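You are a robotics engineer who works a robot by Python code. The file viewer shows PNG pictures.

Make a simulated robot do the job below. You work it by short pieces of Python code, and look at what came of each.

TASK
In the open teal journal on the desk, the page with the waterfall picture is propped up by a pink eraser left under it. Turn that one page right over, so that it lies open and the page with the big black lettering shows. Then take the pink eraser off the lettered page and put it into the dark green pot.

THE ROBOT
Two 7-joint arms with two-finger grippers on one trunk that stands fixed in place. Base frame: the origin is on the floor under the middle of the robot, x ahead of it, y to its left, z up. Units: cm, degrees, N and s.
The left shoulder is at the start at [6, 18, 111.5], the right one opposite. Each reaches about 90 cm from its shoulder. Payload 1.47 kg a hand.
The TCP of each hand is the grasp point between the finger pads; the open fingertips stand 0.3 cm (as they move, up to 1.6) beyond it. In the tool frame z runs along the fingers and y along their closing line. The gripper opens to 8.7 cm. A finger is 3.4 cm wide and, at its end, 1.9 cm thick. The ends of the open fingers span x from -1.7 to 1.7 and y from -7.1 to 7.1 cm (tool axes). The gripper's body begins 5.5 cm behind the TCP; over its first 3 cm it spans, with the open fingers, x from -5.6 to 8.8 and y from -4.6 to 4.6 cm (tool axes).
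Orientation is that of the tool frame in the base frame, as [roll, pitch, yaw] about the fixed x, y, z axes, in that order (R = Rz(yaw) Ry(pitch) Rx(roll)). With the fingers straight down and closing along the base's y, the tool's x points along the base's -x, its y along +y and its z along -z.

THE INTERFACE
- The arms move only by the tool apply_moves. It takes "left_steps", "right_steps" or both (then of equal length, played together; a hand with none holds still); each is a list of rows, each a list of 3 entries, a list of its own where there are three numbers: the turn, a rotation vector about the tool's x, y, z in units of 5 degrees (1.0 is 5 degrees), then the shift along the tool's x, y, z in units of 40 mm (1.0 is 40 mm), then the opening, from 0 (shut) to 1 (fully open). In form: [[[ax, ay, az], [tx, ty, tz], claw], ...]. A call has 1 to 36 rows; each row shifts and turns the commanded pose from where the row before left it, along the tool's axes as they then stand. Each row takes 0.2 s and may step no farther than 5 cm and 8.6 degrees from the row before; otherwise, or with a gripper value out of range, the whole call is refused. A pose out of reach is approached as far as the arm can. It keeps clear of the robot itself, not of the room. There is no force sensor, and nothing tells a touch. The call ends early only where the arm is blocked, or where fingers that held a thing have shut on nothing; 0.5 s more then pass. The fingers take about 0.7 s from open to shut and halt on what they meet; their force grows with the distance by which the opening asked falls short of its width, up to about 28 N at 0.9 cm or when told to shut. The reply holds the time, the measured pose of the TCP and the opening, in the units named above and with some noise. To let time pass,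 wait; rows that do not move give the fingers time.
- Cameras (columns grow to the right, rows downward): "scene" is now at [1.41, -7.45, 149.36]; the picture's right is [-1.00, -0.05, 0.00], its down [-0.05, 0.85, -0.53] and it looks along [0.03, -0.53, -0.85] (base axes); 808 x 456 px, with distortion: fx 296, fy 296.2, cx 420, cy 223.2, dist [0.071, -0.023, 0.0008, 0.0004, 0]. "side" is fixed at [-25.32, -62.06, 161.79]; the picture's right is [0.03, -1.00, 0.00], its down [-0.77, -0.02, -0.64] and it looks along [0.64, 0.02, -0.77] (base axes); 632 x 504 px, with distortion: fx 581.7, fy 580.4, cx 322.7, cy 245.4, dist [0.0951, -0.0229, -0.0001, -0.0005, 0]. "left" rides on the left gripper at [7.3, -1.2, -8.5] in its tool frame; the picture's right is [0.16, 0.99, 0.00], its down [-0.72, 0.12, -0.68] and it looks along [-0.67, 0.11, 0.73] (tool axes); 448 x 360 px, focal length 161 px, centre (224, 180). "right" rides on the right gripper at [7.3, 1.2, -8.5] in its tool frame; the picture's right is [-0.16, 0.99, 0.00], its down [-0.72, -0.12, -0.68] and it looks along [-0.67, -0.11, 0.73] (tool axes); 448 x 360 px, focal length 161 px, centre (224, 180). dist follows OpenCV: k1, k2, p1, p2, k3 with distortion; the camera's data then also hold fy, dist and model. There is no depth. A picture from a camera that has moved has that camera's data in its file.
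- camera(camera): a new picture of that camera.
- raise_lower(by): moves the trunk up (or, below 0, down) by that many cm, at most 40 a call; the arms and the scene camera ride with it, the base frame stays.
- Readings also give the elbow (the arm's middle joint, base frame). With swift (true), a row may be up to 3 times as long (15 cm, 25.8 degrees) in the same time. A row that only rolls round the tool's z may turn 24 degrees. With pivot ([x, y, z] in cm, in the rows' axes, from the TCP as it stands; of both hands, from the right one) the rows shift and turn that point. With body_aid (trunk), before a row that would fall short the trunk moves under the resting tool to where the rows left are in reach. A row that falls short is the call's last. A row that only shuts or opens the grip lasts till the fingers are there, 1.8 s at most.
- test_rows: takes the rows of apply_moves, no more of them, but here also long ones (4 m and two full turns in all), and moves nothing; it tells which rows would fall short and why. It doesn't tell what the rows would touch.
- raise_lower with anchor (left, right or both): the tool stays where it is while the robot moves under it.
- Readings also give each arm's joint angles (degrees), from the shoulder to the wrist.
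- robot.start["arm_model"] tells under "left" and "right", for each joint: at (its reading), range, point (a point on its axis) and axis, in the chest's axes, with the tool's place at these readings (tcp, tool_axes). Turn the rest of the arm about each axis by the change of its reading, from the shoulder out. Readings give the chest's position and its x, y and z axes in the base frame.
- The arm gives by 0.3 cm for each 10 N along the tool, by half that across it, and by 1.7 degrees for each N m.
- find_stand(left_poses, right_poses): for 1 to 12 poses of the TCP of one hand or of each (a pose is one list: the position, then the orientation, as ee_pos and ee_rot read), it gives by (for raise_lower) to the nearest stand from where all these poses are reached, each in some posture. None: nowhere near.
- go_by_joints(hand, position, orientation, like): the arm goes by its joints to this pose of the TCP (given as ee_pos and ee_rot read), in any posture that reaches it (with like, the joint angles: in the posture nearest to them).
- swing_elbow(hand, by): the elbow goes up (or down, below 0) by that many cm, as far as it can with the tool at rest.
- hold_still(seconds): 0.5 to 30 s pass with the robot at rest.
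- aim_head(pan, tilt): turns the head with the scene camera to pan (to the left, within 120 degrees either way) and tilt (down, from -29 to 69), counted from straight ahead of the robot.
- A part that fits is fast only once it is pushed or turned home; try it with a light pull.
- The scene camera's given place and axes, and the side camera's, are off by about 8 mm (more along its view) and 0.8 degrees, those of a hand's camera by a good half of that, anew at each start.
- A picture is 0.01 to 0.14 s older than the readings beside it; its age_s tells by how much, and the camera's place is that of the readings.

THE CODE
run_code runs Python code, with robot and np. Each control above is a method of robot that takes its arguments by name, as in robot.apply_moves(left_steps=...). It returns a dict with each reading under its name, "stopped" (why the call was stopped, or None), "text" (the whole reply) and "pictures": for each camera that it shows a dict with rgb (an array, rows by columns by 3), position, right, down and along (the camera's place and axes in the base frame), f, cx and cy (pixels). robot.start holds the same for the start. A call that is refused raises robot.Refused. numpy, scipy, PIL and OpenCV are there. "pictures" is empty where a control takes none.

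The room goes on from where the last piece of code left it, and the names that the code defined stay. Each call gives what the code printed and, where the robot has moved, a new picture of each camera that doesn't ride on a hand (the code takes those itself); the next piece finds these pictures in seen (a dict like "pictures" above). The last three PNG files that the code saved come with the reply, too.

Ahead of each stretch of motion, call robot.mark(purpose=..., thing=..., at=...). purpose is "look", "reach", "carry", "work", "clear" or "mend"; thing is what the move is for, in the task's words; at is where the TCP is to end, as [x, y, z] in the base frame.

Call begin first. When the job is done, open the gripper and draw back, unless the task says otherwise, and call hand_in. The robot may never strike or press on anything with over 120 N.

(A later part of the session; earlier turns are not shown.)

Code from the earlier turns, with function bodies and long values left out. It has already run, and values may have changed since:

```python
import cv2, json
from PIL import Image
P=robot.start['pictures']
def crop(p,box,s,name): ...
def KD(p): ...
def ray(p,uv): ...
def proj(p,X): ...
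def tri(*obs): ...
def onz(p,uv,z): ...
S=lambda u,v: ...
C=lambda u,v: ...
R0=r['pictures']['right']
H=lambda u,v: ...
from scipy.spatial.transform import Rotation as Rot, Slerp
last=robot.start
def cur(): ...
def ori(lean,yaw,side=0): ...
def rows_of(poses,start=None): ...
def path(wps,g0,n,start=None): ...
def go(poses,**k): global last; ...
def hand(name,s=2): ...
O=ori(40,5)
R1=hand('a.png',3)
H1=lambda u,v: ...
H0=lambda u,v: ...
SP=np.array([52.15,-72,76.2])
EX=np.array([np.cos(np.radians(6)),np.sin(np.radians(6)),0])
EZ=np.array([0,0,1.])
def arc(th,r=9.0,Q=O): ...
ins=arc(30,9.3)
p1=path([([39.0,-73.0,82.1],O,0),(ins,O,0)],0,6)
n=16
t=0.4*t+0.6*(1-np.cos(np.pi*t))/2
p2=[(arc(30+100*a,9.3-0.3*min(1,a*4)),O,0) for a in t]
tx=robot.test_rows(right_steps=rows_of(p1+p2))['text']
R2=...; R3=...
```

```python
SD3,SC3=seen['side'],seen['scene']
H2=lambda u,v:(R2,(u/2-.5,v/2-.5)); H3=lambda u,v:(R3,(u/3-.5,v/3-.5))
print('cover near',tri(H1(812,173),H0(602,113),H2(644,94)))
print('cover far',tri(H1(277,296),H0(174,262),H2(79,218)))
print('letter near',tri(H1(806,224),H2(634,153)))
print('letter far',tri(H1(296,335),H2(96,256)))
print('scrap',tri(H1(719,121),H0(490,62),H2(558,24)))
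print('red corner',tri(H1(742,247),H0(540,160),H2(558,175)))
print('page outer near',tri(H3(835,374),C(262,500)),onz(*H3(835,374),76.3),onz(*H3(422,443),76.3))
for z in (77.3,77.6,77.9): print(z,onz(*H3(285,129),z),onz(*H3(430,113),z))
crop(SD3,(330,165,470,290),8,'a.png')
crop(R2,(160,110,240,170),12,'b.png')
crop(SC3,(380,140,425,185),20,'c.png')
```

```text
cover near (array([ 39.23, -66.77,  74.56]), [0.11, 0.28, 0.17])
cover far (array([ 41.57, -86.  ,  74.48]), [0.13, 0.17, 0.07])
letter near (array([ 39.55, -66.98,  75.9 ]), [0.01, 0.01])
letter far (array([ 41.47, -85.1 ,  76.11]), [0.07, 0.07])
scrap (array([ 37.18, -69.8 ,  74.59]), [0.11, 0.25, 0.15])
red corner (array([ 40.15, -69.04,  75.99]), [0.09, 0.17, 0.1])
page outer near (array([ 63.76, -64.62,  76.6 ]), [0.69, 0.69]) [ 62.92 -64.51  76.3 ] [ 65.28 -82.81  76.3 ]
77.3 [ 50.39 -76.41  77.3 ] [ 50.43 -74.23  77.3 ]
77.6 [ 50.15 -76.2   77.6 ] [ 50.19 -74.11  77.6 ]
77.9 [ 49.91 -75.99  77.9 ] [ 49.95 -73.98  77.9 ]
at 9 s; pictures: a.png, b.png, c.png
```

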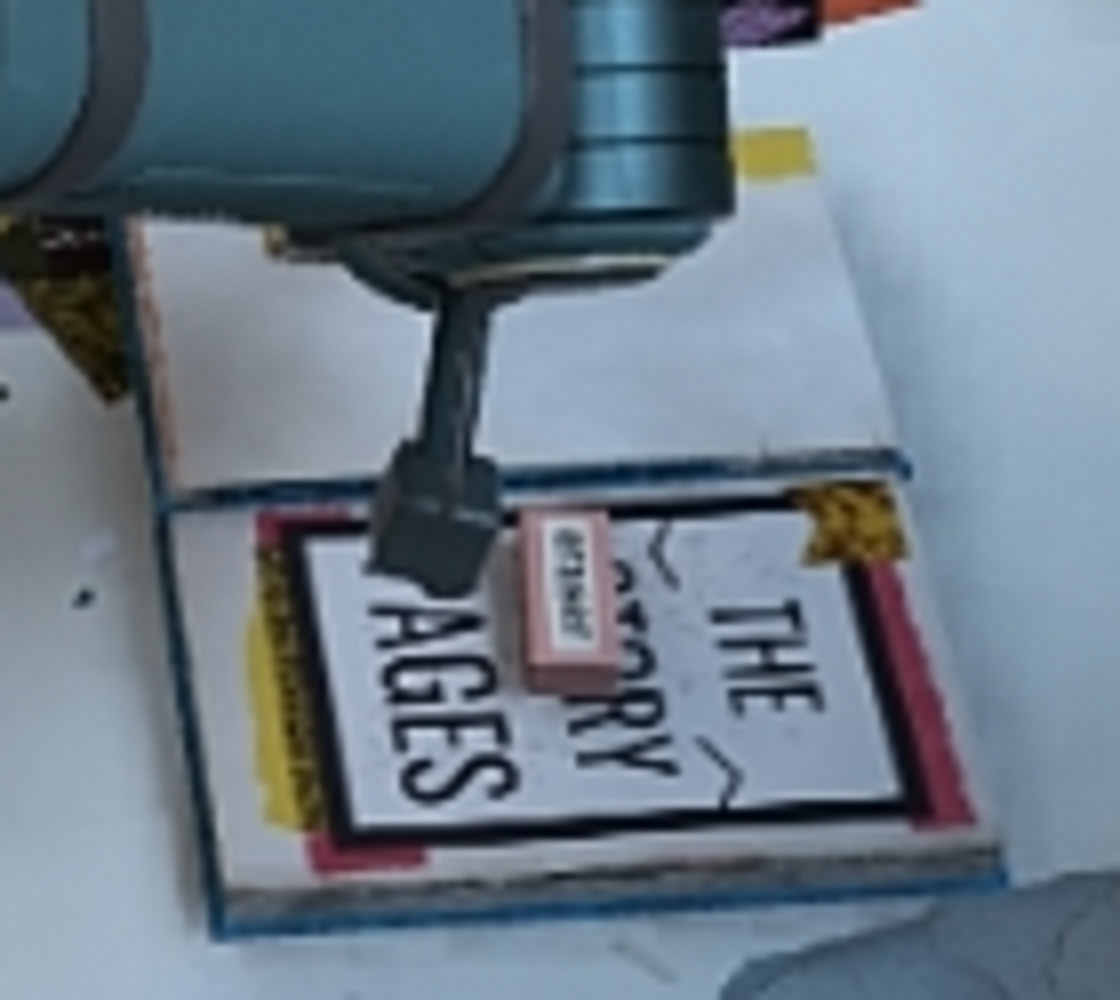

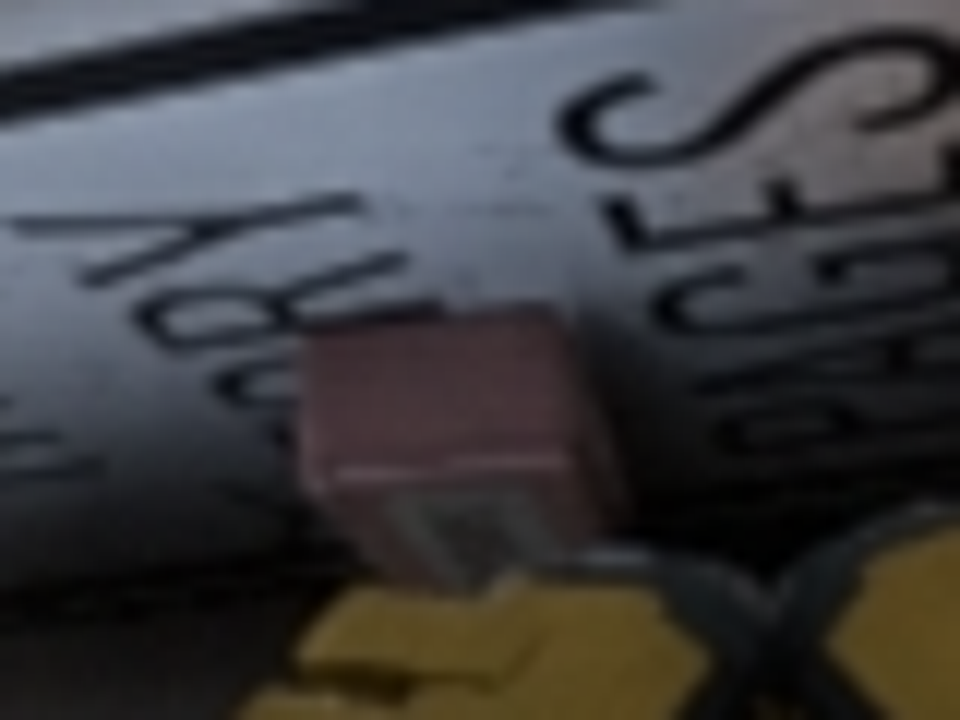

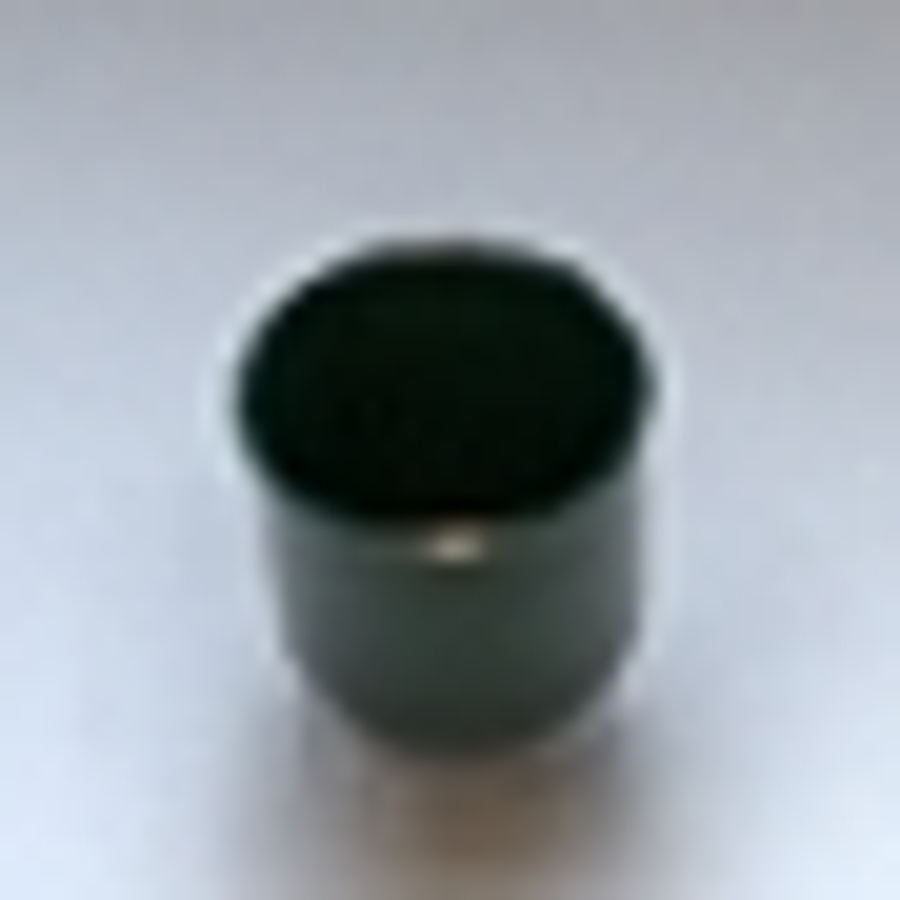

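```python
E2=lambda u,v:(R2,(160+u/12-.5,110+v/12-.5)); E1=lambda u,v:(R1,(100+u/6-.5,90+v/6-.5)); S3=lambda u,v:(SD3,(330+u/8-.5,165+v/8-.5))
print('bottom',onz(*E2(303,330),76),onz(*E2(560,305),76),onz(*E1(526,183),76),onz(*E1(617,171),76))
for z in (77.3,77.5,77.7): print('top',onz(*E2(305,482),z),onz(*E2(570,462),z),onz(*E1(527,235),z),onz(*E1(624,225),z))
off=np.array([40.15,-69.04,76])-onz(*S3(316,876),76); print(off, np.array([39.23,-66.77,74.56])-onz(*S3(213,940),74.56), np.array([41.57,-86,74.5])-onz(*S3(1010,886),74.5))
print([onz(*S3(*q),77.5)+off for q in [(522,510),(607,510),(533,665),(618,665)]])
for lean in (15,20,25,30):
    Q=ori(lean,1)
    print(lean,robot.test_rows(right_steps=rows_of([([46,-75.3,83],Q,.6),([47.6,-75.3,77.8],Q,.6)]))['text'])
print(robot.find_stand(right_poses=[[47.6,-75.3,77.8]+ori(15,1).as_euler('xyz',degrees=True).tolist()])['text'])
```

```text
bottom [ 45.68 -76.38  76.  ] [ 45.73 -74.3   76.  ] [ 45.84 -76.42  76.  ] [ 45.79 -74.35  76.  ]
top [ 45.58 -76.42  77.3 ] [ 45.78 -74.34  77.3 ] [ 45.69 -76.46  77.3 ] [ 45.76 -74.31  77.3 ]
top [ 45.02 -76.28  77.5 ] [ 45.21 -74.27  77.5 ] [ 45.29 -76.37  77.5 ] [ 45.36 -74.26  77.5 ]
top [ 44.46 -76.14  77.7 ] [ 44.64 -74.21  77.7 ] [ 44.89 -76.28  77.7 ] [ 44.96 -74.21  77.7 ]
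[ 1.4  -0.11  0.  ] [ 1.31 -0.15  0.  ] [ 1.55 -0.89  0.  ]
[array([ 50.15, -74.13,  77.5 ]), array([ 50.2 , -76.17,  77.5 ]), array([ 45.32, -74.14,  77.5 ]), array([ 45.37, -76.11,  77.5 ])]
15 every row is in reach
20 every row is in reach
25 every row is in reach
30 every row is in reach
by: None
at 9 s; pictures: scene, side
```

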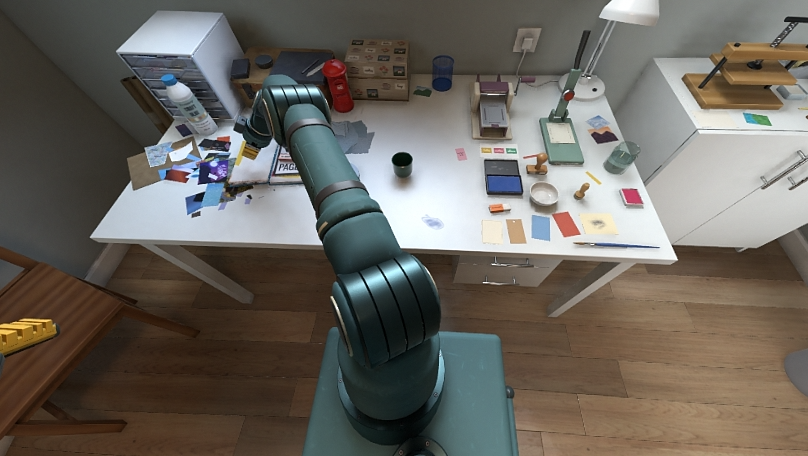

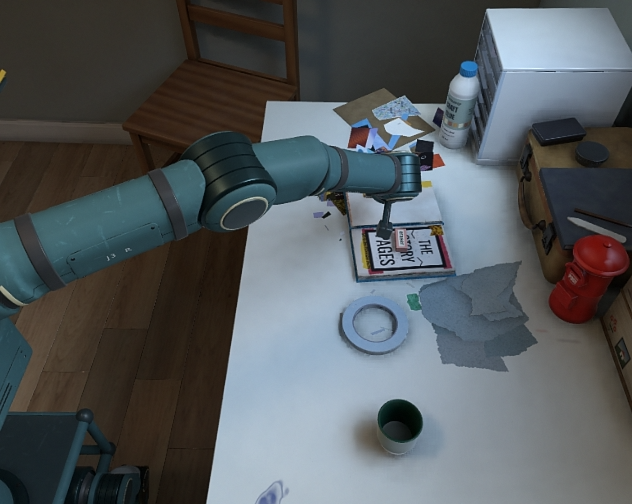

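```python
G=ori(20,0); gp=np.array([47.65,-75.35,77.75])
robot.mark(purpose='reach',thing='pink eraser',at=gp.tolist())
pre=gp-G.apply([0,0,3.5])
go(path([([50,-74,83.2],ori(28,2),.4),(pre,G,.5)],0,9))
R4=hand('a.png',3)
def overlay(p,pts,name,box,s):
    im=np.array(Image.fromarray(p['rgb']).crop(box).resize(((box[2]-box[0])*s,(box[3]-box[1])*s),Image.BICUBIC))
    for u,v in proj(p,pts): cv2.circle(im,(int((u+.5-box[0])*s),int((v+.5-box[1])*s)),4,(0,255,0),-1)
    Image.fromarray(im).save(name)
EB=[[x,y,z] for x in (45.7,50.4) for y in (-76.4,-74.3) for z in (76,77.3)]
overlay(R4,EB,'b.png',(150,90,300,200),8)
```

```text
clock: 11.7
left_ee_pos: [45.86, -7.39, 110.72]
left_ee_rot: [-180.0, 0.0, 180.0]
left_finger_gap: 8.66
left_joint angles: [-37.9, 32.6, -1.1, 100.1, -17.6, 60.9, 47.4]
left_elbow: [23.97, 14.87, 143.0]
right_ee_pos: [46.53, -75.63, 81.22]
right_ee_rot: [179.9, 20.1, -179.9]
right_finger_gap: 4.47
right_joint angles: [56.1, 62.9, -10.8, 42.8, 22.6, 49.2, -73.5]
right_elbow: [24.25, -49.53, 114.14]
right joints allow a turn about the tool's z of: [260.0, -110.0]
trunk travel left (down, up): [-11.5, 11.5]
chest position: [2.98, -0.0, 111.56]
chest axes: [[1.0, 0.0, 0.0], [0.0, 1.0, -0.0001], [0.0, 0.0001, 1.0]]
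head pan, tilt: [-86.9, 57.9]
at 12 s; pictures: scene, side, a.png, b.png
```

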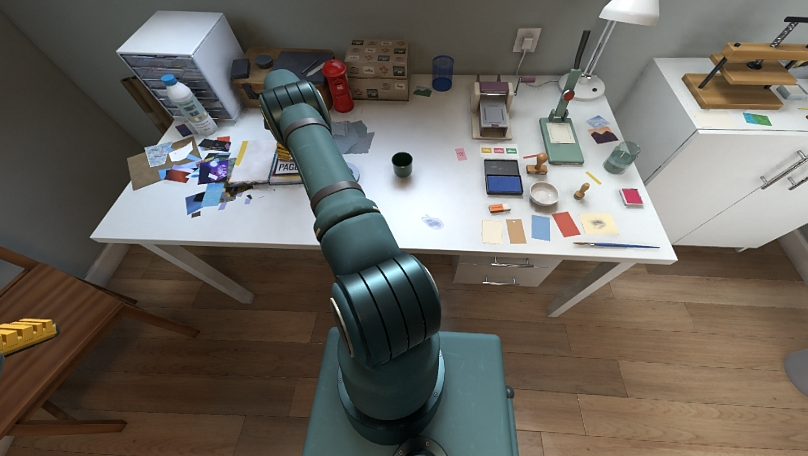

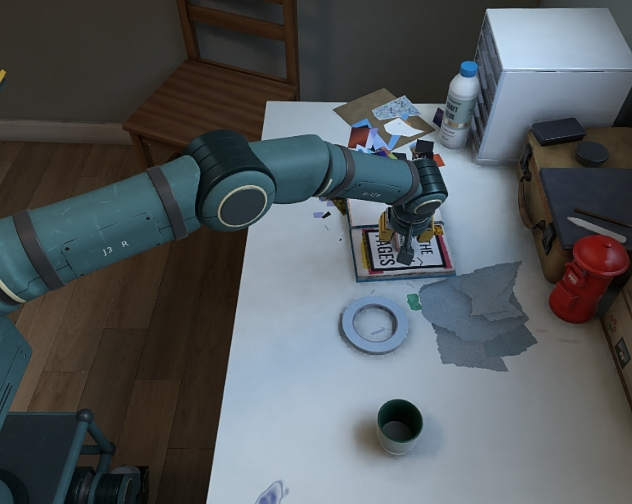

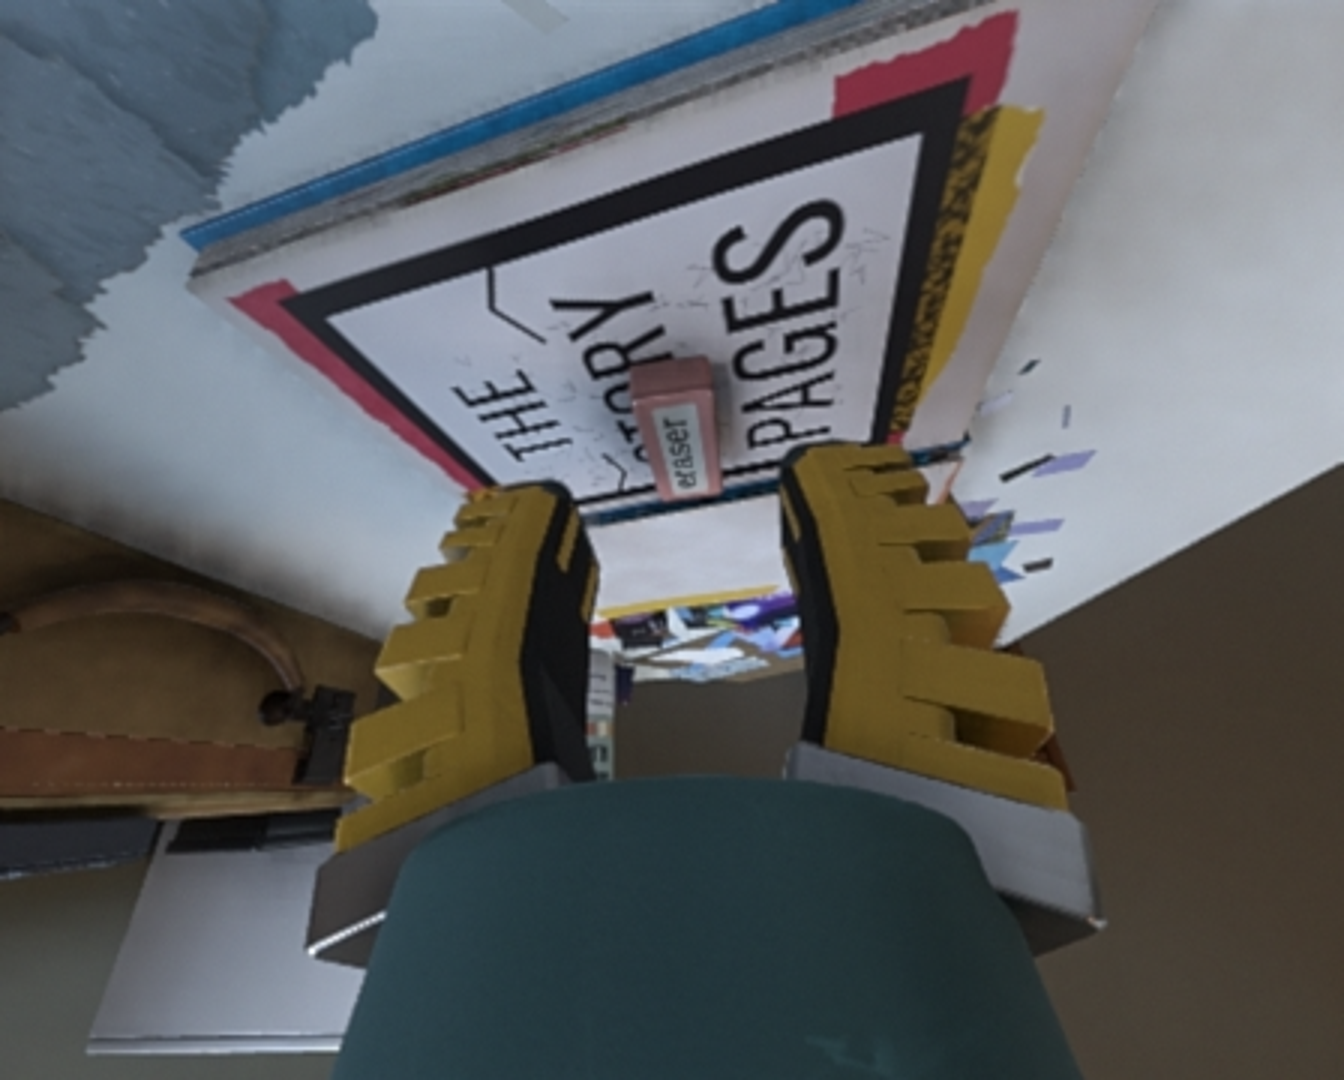

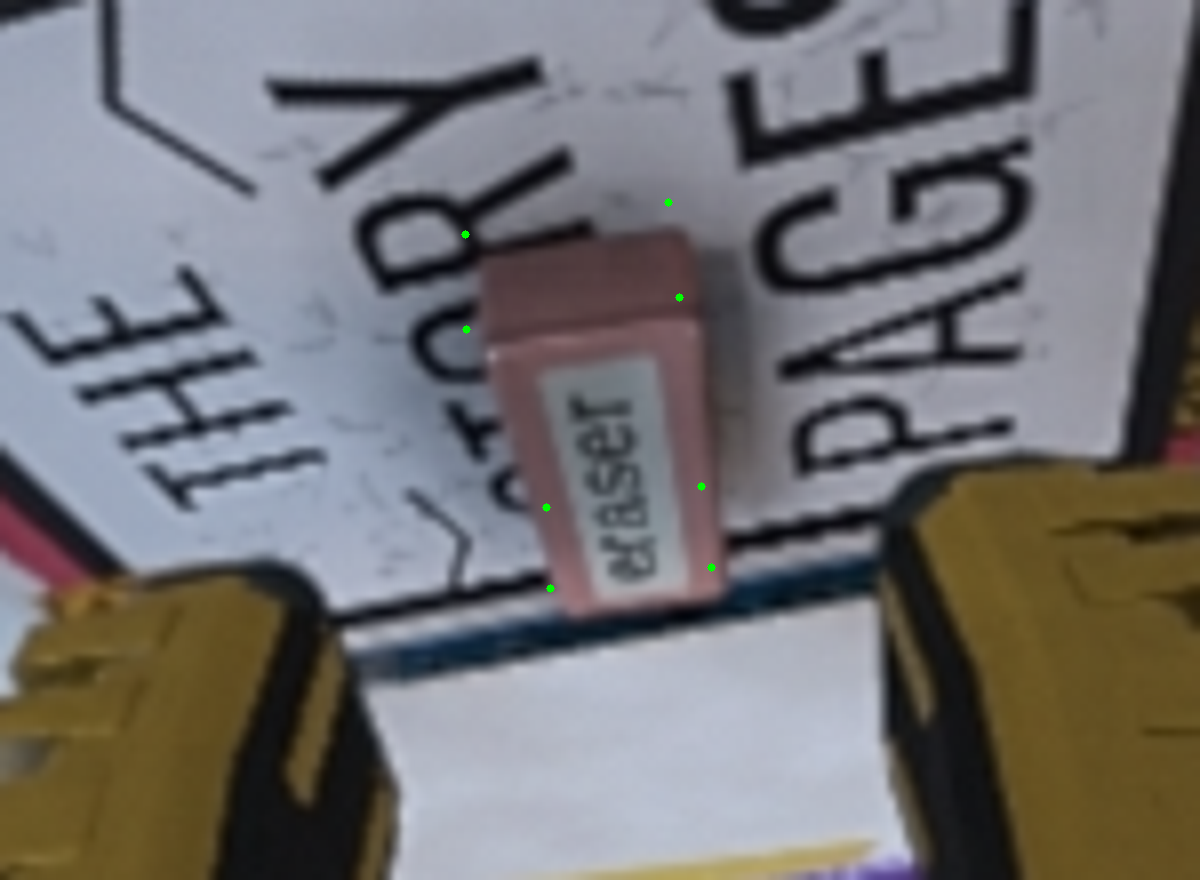

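```python
from scipy.optimize import least_squares
rr=robot.camera(camera='right'); R4b=rr['pictures']['right']; print(R4['position'],R4b['position'],[k for k in rr])
H4=lambda u,v:(R4,(u/3-.5,v/3-.5)); E4=lambda u,v:(R4,(150+u/8-.5,90+v/8-.5))
tracks={
'cn':[H1(812,173),H0(602,113),H2(644,94),S3(213,940)],
'cf':[H1(277,296),H0(174,262),H2(79,218),H4(178,233),S3(1010,886)],
'scrap':[H1(719,121),H0(490,62),H2(558,24),S(377,908)],
'red':[H1(742,247),H0(540,160),H2(558,175),H4(1018,9),S3(316,876)],
'wn':[H1(714,278),H2(519,206),H4(922,132),S3(358,831),H0(528,207)],
'wf':[E1(147,148),H2(184,264),H4(327,318),S3(900,796)],
'chev':[E1(355,141),H2(288,261),E4(108,104),S3(740,777)],
'ebl':[E2(303,330),E1(526,183),E4(480,258),S3(616,696)],
'ebr':[E2(560,305),E1(617,171),E4(686,228),S3(530,694)],
'etl':[E2(305,482),E1(527,235),E4(485,350),S3(618,665)],
'etr':[E2(570,462),E1(624,225),E4(699,316),S3(533,665)],
'efl':[H3(283,131),E4(562,618),S3(607,510)],
'efr':[H3(432,114),E4(730,598),S3(522,510)],
'lav':[H3(1175,132),H4(1097,449),H1(880,379),S(20,438)],
'blk':[H3(1003,373),H4(1038,566),H1(870,441),H(425,342),(P['side'],(295.5,171))],
'desk':[H(484,418),H3(935,476),(P['side'],(267,101))],
}
names=list(tracks); X0=np.array([tri(*tracks[n])[0] for n in names])
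def adj(p,e):
    M=np.array([p['right'],p['down'],p['along']]).T; N=M@Rot.from_rotvec(e[3:],degrees=True).as_matrix()
    q=dict(p); q.update(position=p['position']+M@e[:3],right=N[:,0],down=N[:,1],along=N[:,2]); return q
HP=[R0,R1,R2,R3,R4]
def res(x):
    eh,es=x[:6],x[6:12]; ei=x[12:42].reshape(5,6); X=x[42:].reshape(-1,3); o=[eh/np.r_[[.3]*3,[.3]*3],es/np.r_[.5,.5,.9,[.5]*3],(ei/np.r_[[.04]*3,[.08]*3]).ravel()]
    for n,Xi in zip(names,X):
        for p,uv in tracks[n]:
            k=[i for i,h in enumerate(HP) if h is p]
            q=adj(p,eh+ei[k[0]]) if k else adj(p,es)
            o.append((proj(q,Xi)[0]-uv)/0.5)
    return np.concatenate(o)
sol=least_squares(res,np.r_[np.zeros(42),X0.ravel()],loss='soft_l1')
print(sol.cost,sol.x[:12].round(2)); sd=np.sqrt(np.diag(np.linalg.inv(sol.jac.T@sol.jac)))
for n,Xi,s in zip(names,sol.x[42:].reshape(-1,3),sd[42:].reshape(-1,3)): print(n,Xi.round(2),s.round(2))
print(sol.x[12:42].reshape(5,6).round(2))
```

```text
[ 36.49 -74.27  86.57] [ 36.49 -74.27  86.57] ['stopped', 'text', 'taken', 'pictures']
28.705205117511948 [-0.08 -0.3   0.71 -0.09  0.27  0.03 -0.12 -0.6   0.03  0.32  0.07 -0.55]
cn [ 39.73 -66.7   74.21] [0.19 0.31 0.18]
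cf [ 41.77 -85.34  74.52] [0.19 0.32 0.17]
scrap [ 37.73 -69.72  74.23] [0.19 0.3  0.18]
red [ 40.57 -69.03  75.75] [0.18 0.3  0.16]
wn [ 41.97 -69.98  75.73] [0.18 0.3  0.16]
wf [ 43.46 -82.95  75.7 ] [0.19 0.32 0.17]
chev [ 43.83 -79.06  75.84] [0.19 0.31 0.17]
ebl [ 46.17 -76.29  75.8 ] [0.21 0.31 0.18]
ebr [ 46.16 -74.23  75.82] [0.2  0.31 0.18]
etl [ 46.12 -76.29  77.06] [0.2  0.31 0.18]
etr [ 45.97 -74.21  77.17] [0.2  0.3  0.18]
efl [ 50.86 -76.29  77.21] [0.2  0.31 0.21]
efr [ 50.91 -74.15  77.18] [0.22 0.31 0.21]
lav [ 56.1  -57.98  74.04] [0.21 0.33 0.2 ]
blk [ 69.72 -53.61  74.07] [0.23 0.35 0.21]
desk [ 94.39 -44.96  74.01] [0.42 0.41 0.33]
[[-0.    0.   -0.   -0.   -0.03  0.01]
 [-0.   -0.01 -0.    0.02  0.04 -0.01]
 [ 0.04  0.06 -0.01 -0.02  0.01 -0.01]
 [-0.01 -0.01  0.01  0.   -0.03 -0.01]
 [-0.01 -0.02  0.01  0.    0.02  0.01]]
at 12 s; pictures: none, as the robot has not moved
```

```python
EH,ES=sol.x[:6],sol.x[6:12]
gp=np.array([48.0,-75.28,77.6])
robot.mark(purpose='reach',thing='pink eraser',at=gp.tolist())
go(path([(gp,G,.45)],.5,6)+[(gp,G,0)])
R5=hand('a.png',3)
```

```text
clock: 14.0
left_ee_pos: [45.83, -7.36, 110.73]
left_ee_rot: [-180.0, 0.0, 180.0]
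left_finger_gap: 8.66
left_joint angles: [-37.9, 32.6, -1.1, 100.1, -17.6, 60.8, 47.4]
left_elbow: [23.97, 14.87, 143.0]
right_ee_pos: [47.93, -75.24, 77.78]
right_ee_rot: [-179.5, 20.1, -179.6]
right_finger_gap: 1.14
right_joint angles: [55.9, 69.0, -10.9, 36.0, 22.2, 49.1, -72.0]
right_elbow: [25.13, -49.07, 110.58]
right joints allow a turn about the tool's z of: [250.0, -110.0]
trunk travel left (down, up): [-11.5, 11.5]
chest position: [2.95, 0.02, 111.56]
chest axes: [[1.0, 0.0, 0.0003], [0.0, 1.0, -0.0003], [-0.0003, 0.0003, 1.0]]
head pan, tilt: [-86.9, 57.9]
at 14 s; pictures: scene, side, a.png
```

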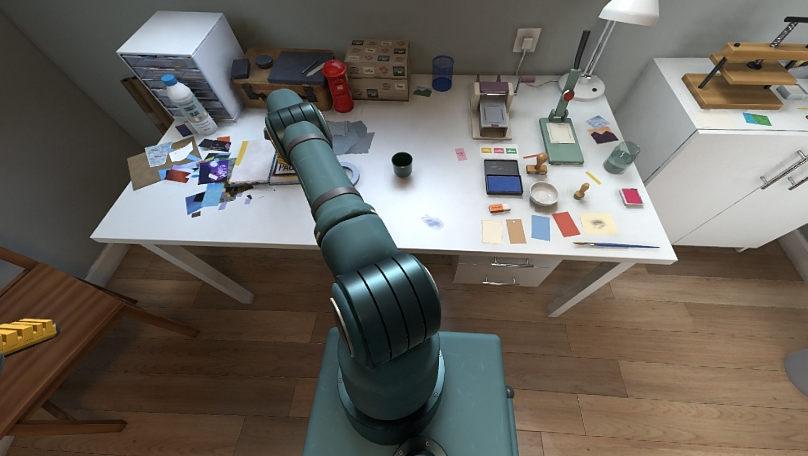

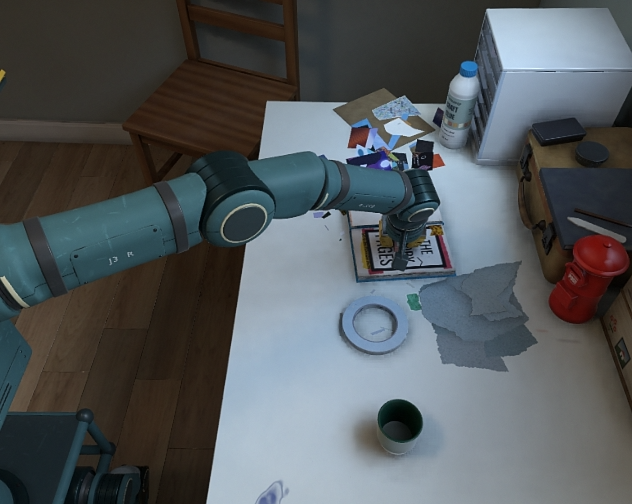

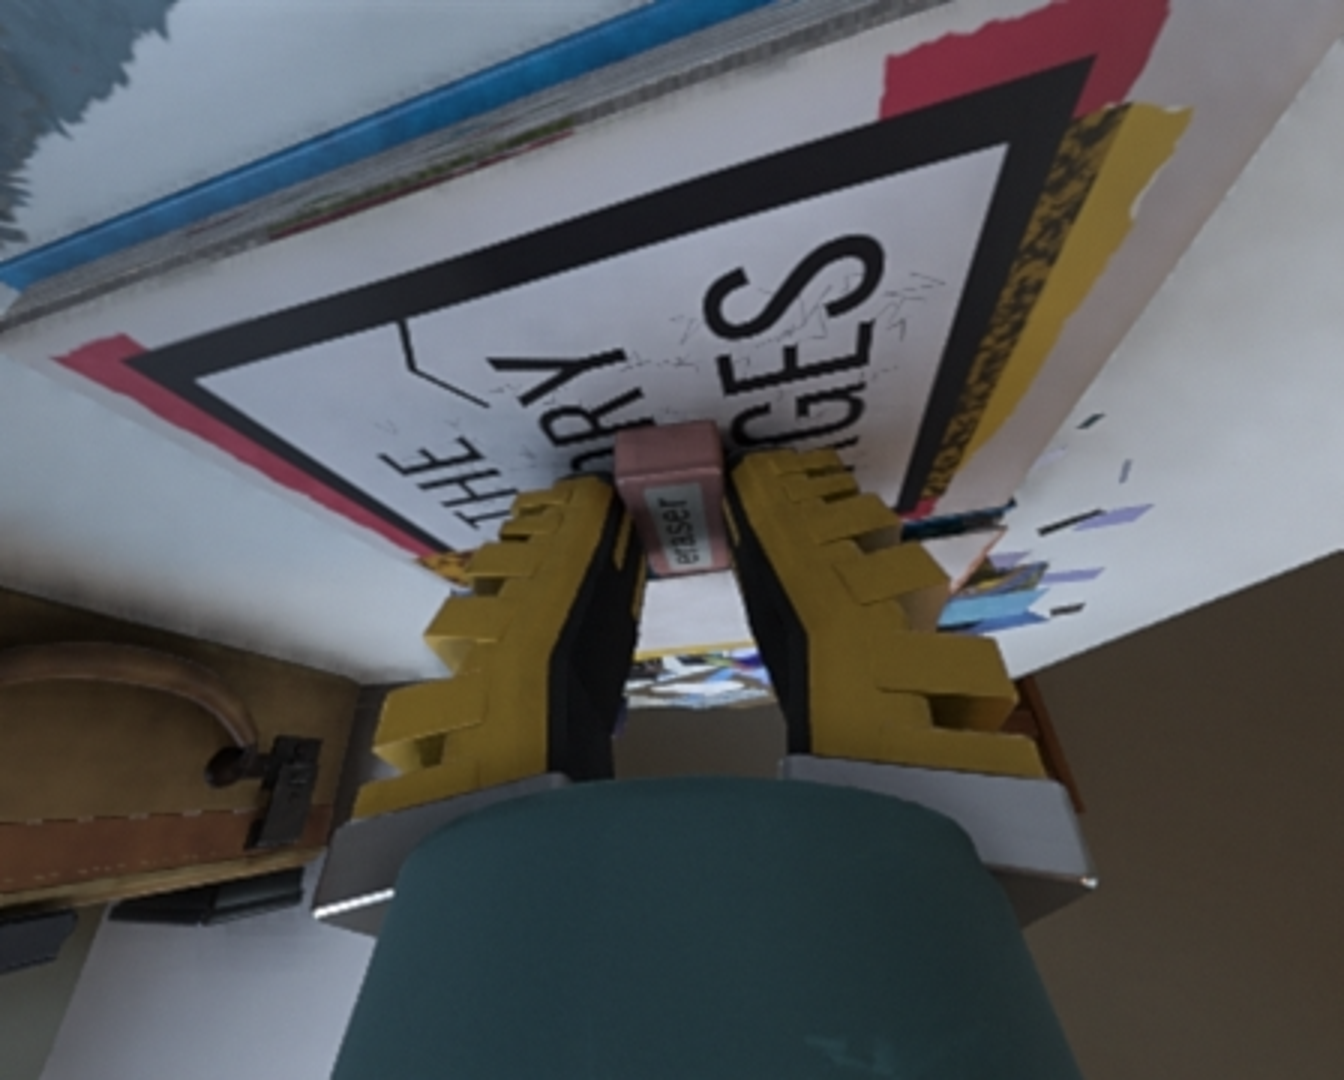

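```python
XB=dict(zip(names,sol.x[42:].reshape(-1,3)))
SDa=adj(SD3,ES)
C1=lambda u,v:(220+u/8-.5,105+v/8-.5)
cp=[(XB['cn'],C1(724,628)),(XB['desk'],(89.5,237)),(XB['blk'],(196,214.5)),(XB['red'],C1(703,558)),(onz(SDa,(414,301.5),74.2),C1(877,441)),(onz(SDa,(272,494),74.2),(433,221.5)),(onz(SDa,(538,342),74.2),(375,132)),(onz(SDa,(507,371),74.2),(368,152))]
f=lambda e:np.concatenate([e/np.r_[.5,.5,.9,[.5]*3]]+[(proj(adj(SC3,e),X)[0]-uv)/.7 for X,uv in cp])
s2=least_squares(f,np.zeros(6),loss='soft_l1'); print(s2.x.round(2),f(s2.x)[6:].round(1)); SCa=adj(SC3,s2.x)
rimS=[(360+u/10-.5,385+v/10-.5) for u,v in [(175,335),(215,215),(290,158),(380,138),(480,160),(575,240),(630,370),(600,480),(520,555),(425,578),(320,550),(220,460)]]
rimC=[(380+u/20-.5,140+v/20-.5) for u,v in [(235,400),(290,290),(440,235),(590,275),(657,385)]]
def g(x): return [np.linalg.norm(onz2(p,uv,x[2])[:2]-x[:2])-x[3] for p,L in ((SDa,rimS),(SCa,rimC)) for uv in L]
def onz2(p,uv,z):
    o,d=ray(p,uv); return o+d*(z-o[2])/d[2]
s3=least_squares(g,[10,-72.5,81,3.3]); print('rim',s3.x.round(2),np.round(g(s3.x),2))
print('base front',onz(SDa,(398,454),74.2),onz(SCa,(402.7,177.5),74.2))
POT=s3.x
p,R=cur(); eoff=R.inv().apply(np.array([48.5,-75.25,76.5])-p); print(eoff)
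```

```text
[-0.3   0.62  0.76 -0.03  0.17  0.16] [  0.1   1.6   0.4  -0.3  -0.6  -0.2   0.5   1.3   0.5   1.1  -7.7   0.3
 -20.1 -16.1   8.9 -27.3]
rim [ 10.41 -72.5   81.15   3.25] [ 0.03 -0.01 -0.07 -0.08 -0.09 -0.15 -0.02 -0.02  0.04  0.09  0.04 -0.02
  0.15  0.17  0.12 -0.03 -0.14]
base front [  8.03 -72.81  74.2 ] [ 10.51 -71.11  74.2 ]
[-0.09532071 -0.00177974  1.39796666]
at 14 s; pictures: none, as the robot has not moved
```

```python
D=ori(-30,0)
above=np.array([10.4,-72.5,86.2])-D.apply(eoff)
p,R=cur()
pl=path([(p+[-0.6,0,4],G,0),([33,-74,89],ori(0,0),0),(above,D,0)],0,20)
tx=robot.test_rows(right_steps=rows_of(pl+[(above-[0,0,4],D,0)]))['text']; print(tx)
if 'every row' in tx:
    robot.mark(purpose='carry',thing='pink eraser',at=(above-[0,0,4]).round(1).tolist())
    go(pl); R6=hand('a.png',3)
    a=np.linspace(0,2*np.pi,24,endpoint=False)
    overlay(adj(R6,EH),np.c_[POT[0]+POT[3]*np.cos(a),POT[1]+POT[3]*np.sin(a),0*a+POT[2]],'b.png',(160,105,290,225),8)
```

```text
every row is in reach
clock: 18.4
left_ee_pos: [45.85, -7.39, 110.73]
left_ee_rot: [-180.0, 0.0, 180.0]
left_finger_gap: 8.66
left_joint angles: [-37.9, 32.6, -1.1, 100.1, -17.6, 60.9, 47.4]
left_elbow: [23.97, 14.87, 143.0]
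right_ee_pos: [10.85, -72.16, 87.22]
right_ee_rot: [179.9, -30.0, 179.8]
right_finger_gap: 1.07
right_joint angles: [47.9, 45.0, -43.2, 84.7, -6.0, 46.8, -68.9]
right_elbow: [22.95, -47.11, 126.13]
right joints allow a turn about the tool's z of: [280.0, -130.0]
trunk travel left (down, up): [-11.5, 11.5]
chest position: [2.97, -0.0, 111.53]
chest axes: [[1.0, 0.0, 0.0001], [0.0, 1.0, -0.0001], [-0.0001, 0.0001, 1.0]]
head pan, tilt: [-86.9, 57.9]
at 18 s; pictures: scene, side, a.png, b.png
```

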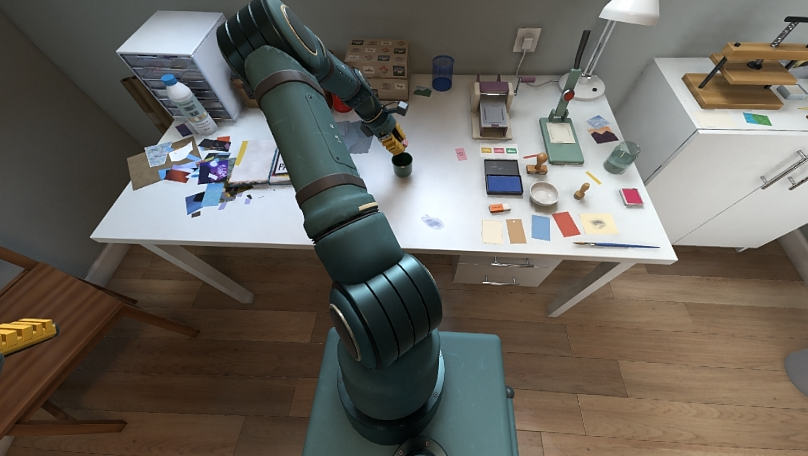

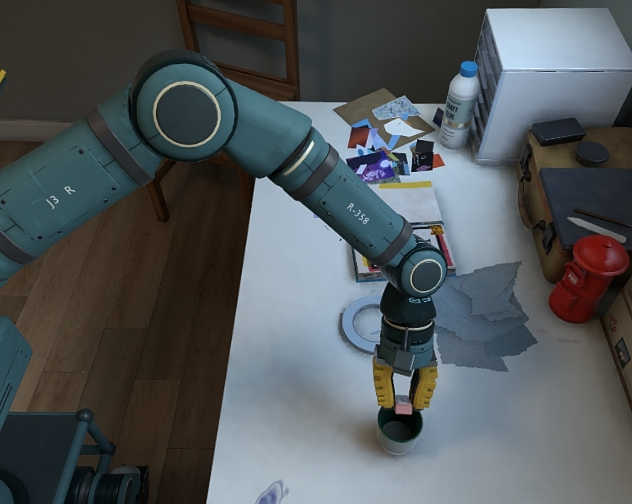

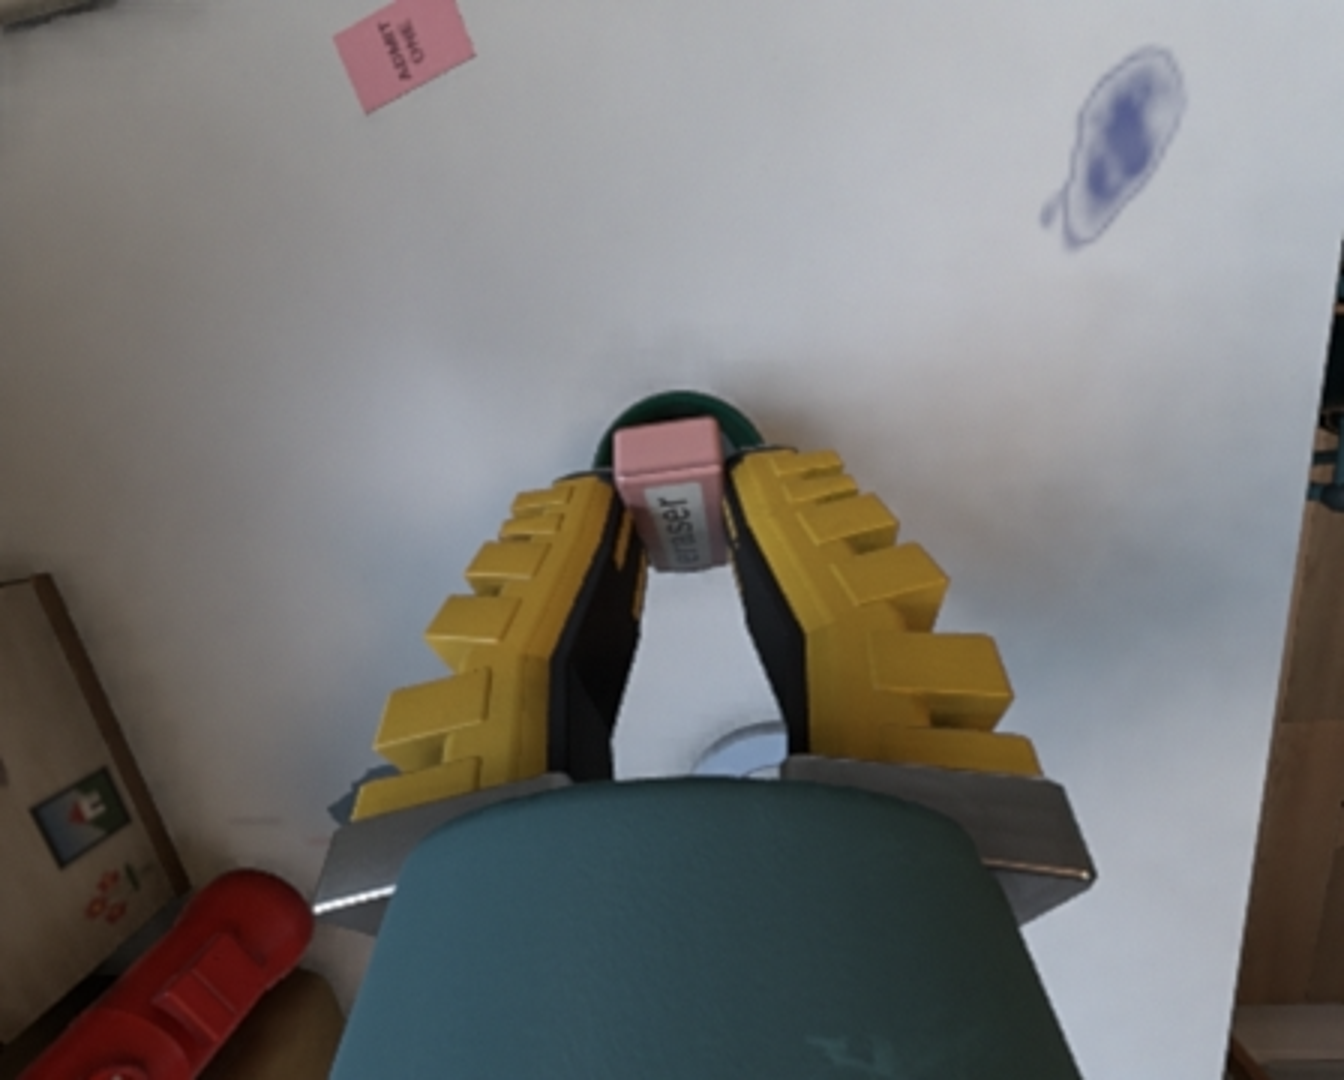

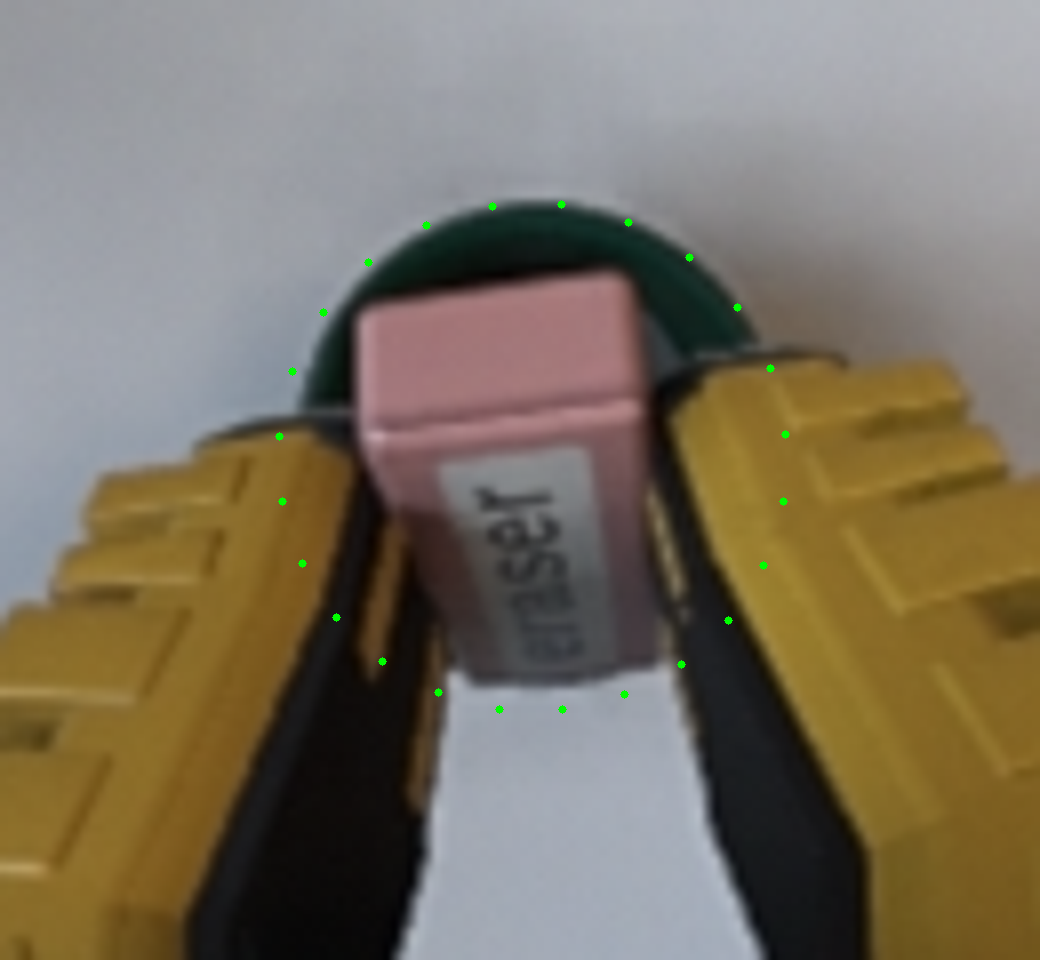

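```python
rel=np.array([10.2,-72.4,82.0])-D.apply(eoff)
robot.mark(purpose='carry',thing='pink eraser',at=rel.round(1).tolist())
go(path([(rel,D,0)],0,6)); hand('a.png')
if not last['stopped']:
    robot.mark(purpose='clear',thing='pink eraser',at=rel.round(1).tolist())
    last=robot.apply_moves(right_steps=[[[0,0,0],[0,0,0],0.4]]); print(last['right_finger_gap'],last['right_ee_pos'])
    R7=hand('b.png',3)
```

```text
clock: 19.9
left_ee_pos: [45.86, -7.41, 110.72]
left_ee_rot: [-180.0, 0.0, 180.0]
left_finger_gap: 8.66
left_joint angles: [-37.9, 32.6, -1.1, 100.1, -17.6, 60.9, 47.4]
left_elbow: [23.97, 14.87, 143.0]
right_ee_pos: [10.94, -72.6, 83.22]
right_ee_rot: [179.9, -30.0, 179.7]
right_finger_gap: 1.07
right_joint angles: [50.4, 49.9, -41.3, 82.2, -4.8, 44.6, -67.9]
right_elbow: [22.94, -48.12, 123.4]
right joints allow a turn about the tool's z of: [280.0, -130.0]
trunk travel left (down, up): [-11.5, 11.5]
chest position: [2.98, -0.02, 111.53]
chest axes: [[1.0, 0.0, 0.0], [0.0, 1.0, 0.0001], [0.0, -0.0001, 1.0]]
head pan, tilt: [-86.9, 57.9]
3.64 [10.95, -72.6, 83.23]
at 21 s; pictures: scene, side, a.png, b.png
```

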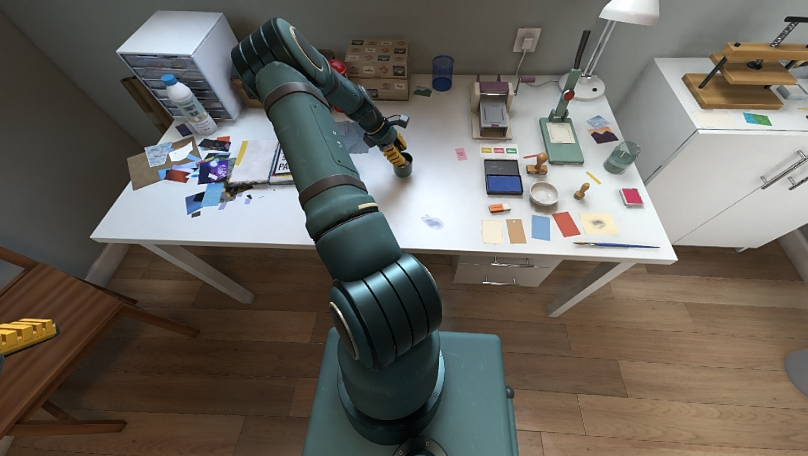

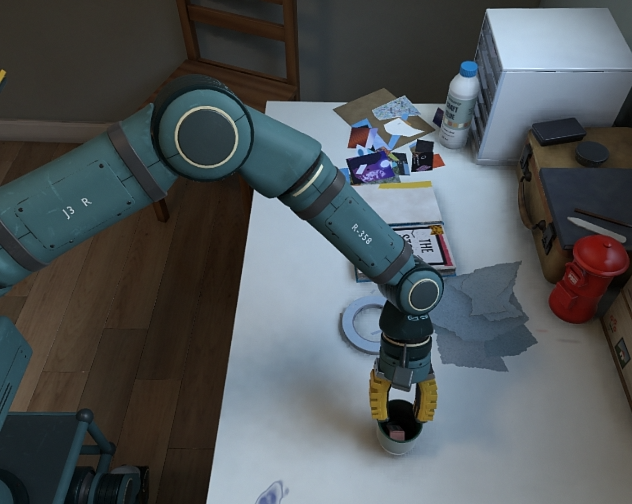

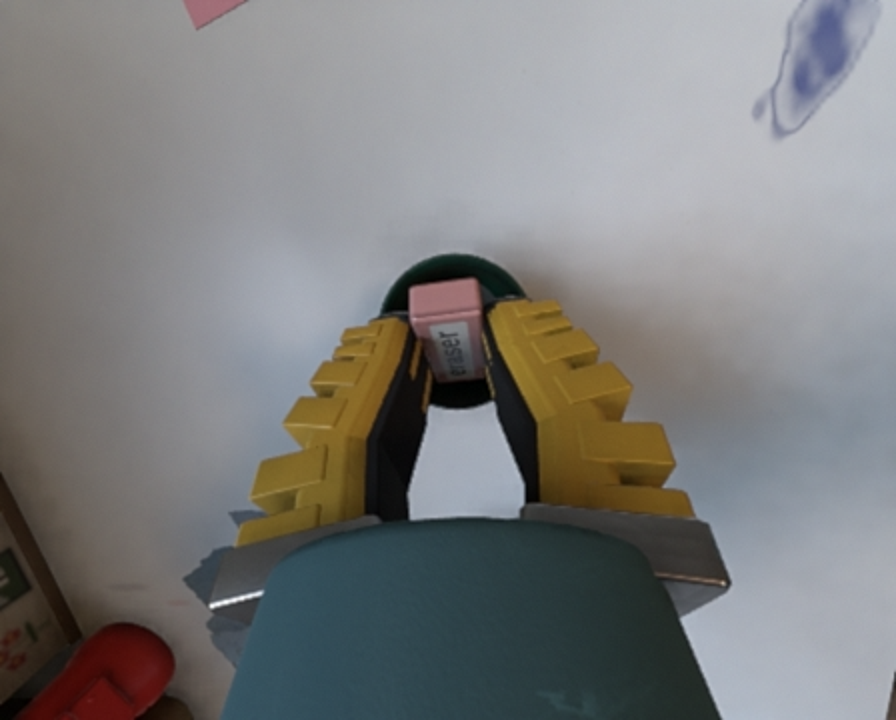

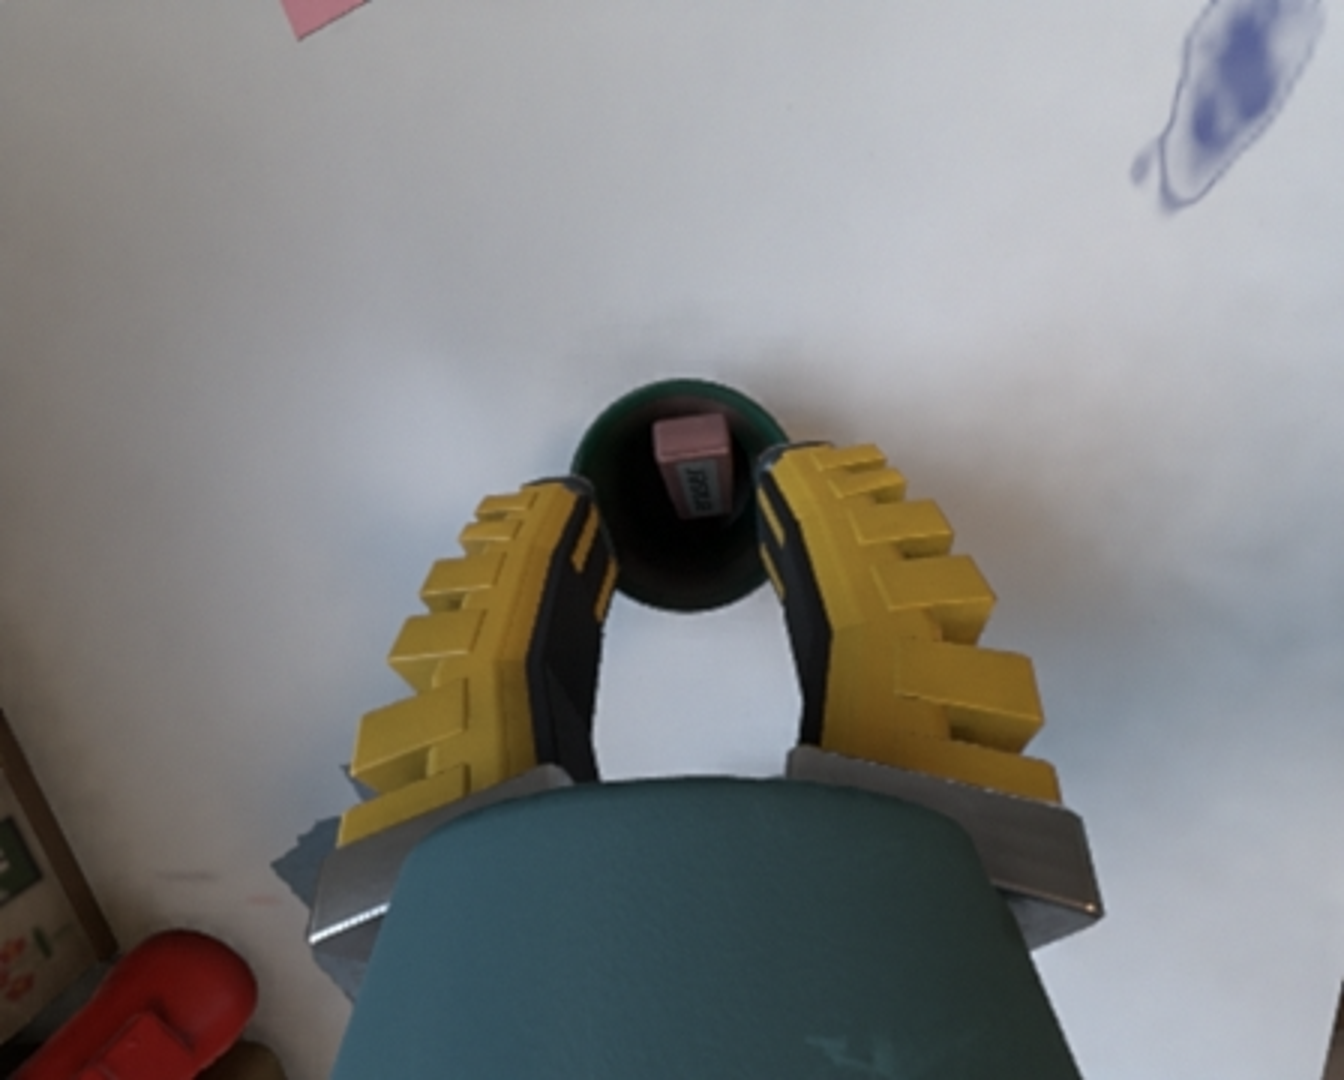

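```python
end=[16,-60,100]
robot.mark(purpose='clear',thing='dark green pot',at=end)
go(path([([12,-71.5,89],D,.6),(end,ori(-10,0),1)],.4,10))
hand('a.png',2)
crop(robot.camera(camera='side')['pictures']['side'],(300,150,500,470),3,'b.png')
```

```text
clock: 23.4
left_ee_pos: [45.84, -7.39, 110.72]
left_ee_rot: [-180.0, 0.0, 180.0]
left_finger_gap: 8.66
left_joint angles: [-37.9, 32.6, -1.1, 100.1, -17.6, 60.9, 47.4]
left_elbow: [23.97, 14.87, 143.0]
right_ee_pos: [15.92, -59.87, 100.02]
right_ee_rot: [179.7, -10.0, -180.0]
right_finger_gap: 8.56
right_joint angles: [30.7, 10.3, -43.9, 113.5, -11.8, 43.6, -64.0]
right_elbow: [12.56, -36.64, 142.53]
right joints allow a turn about the tool's z of: [300.0, -110.0]
trunk travel left (down, up): [-11.5, 11.5]
chest position: [2.97, -0.01, 111.53]
chest axes: [[1.0, 0.0, 0.0001], [0.0, 1.0, 0.0], [-0.0001, 0.0, 1.0]]
head pan, tilt: [-86.9, 57.9]
at 23 s; pictures: scene, side, a.png, b.png
```

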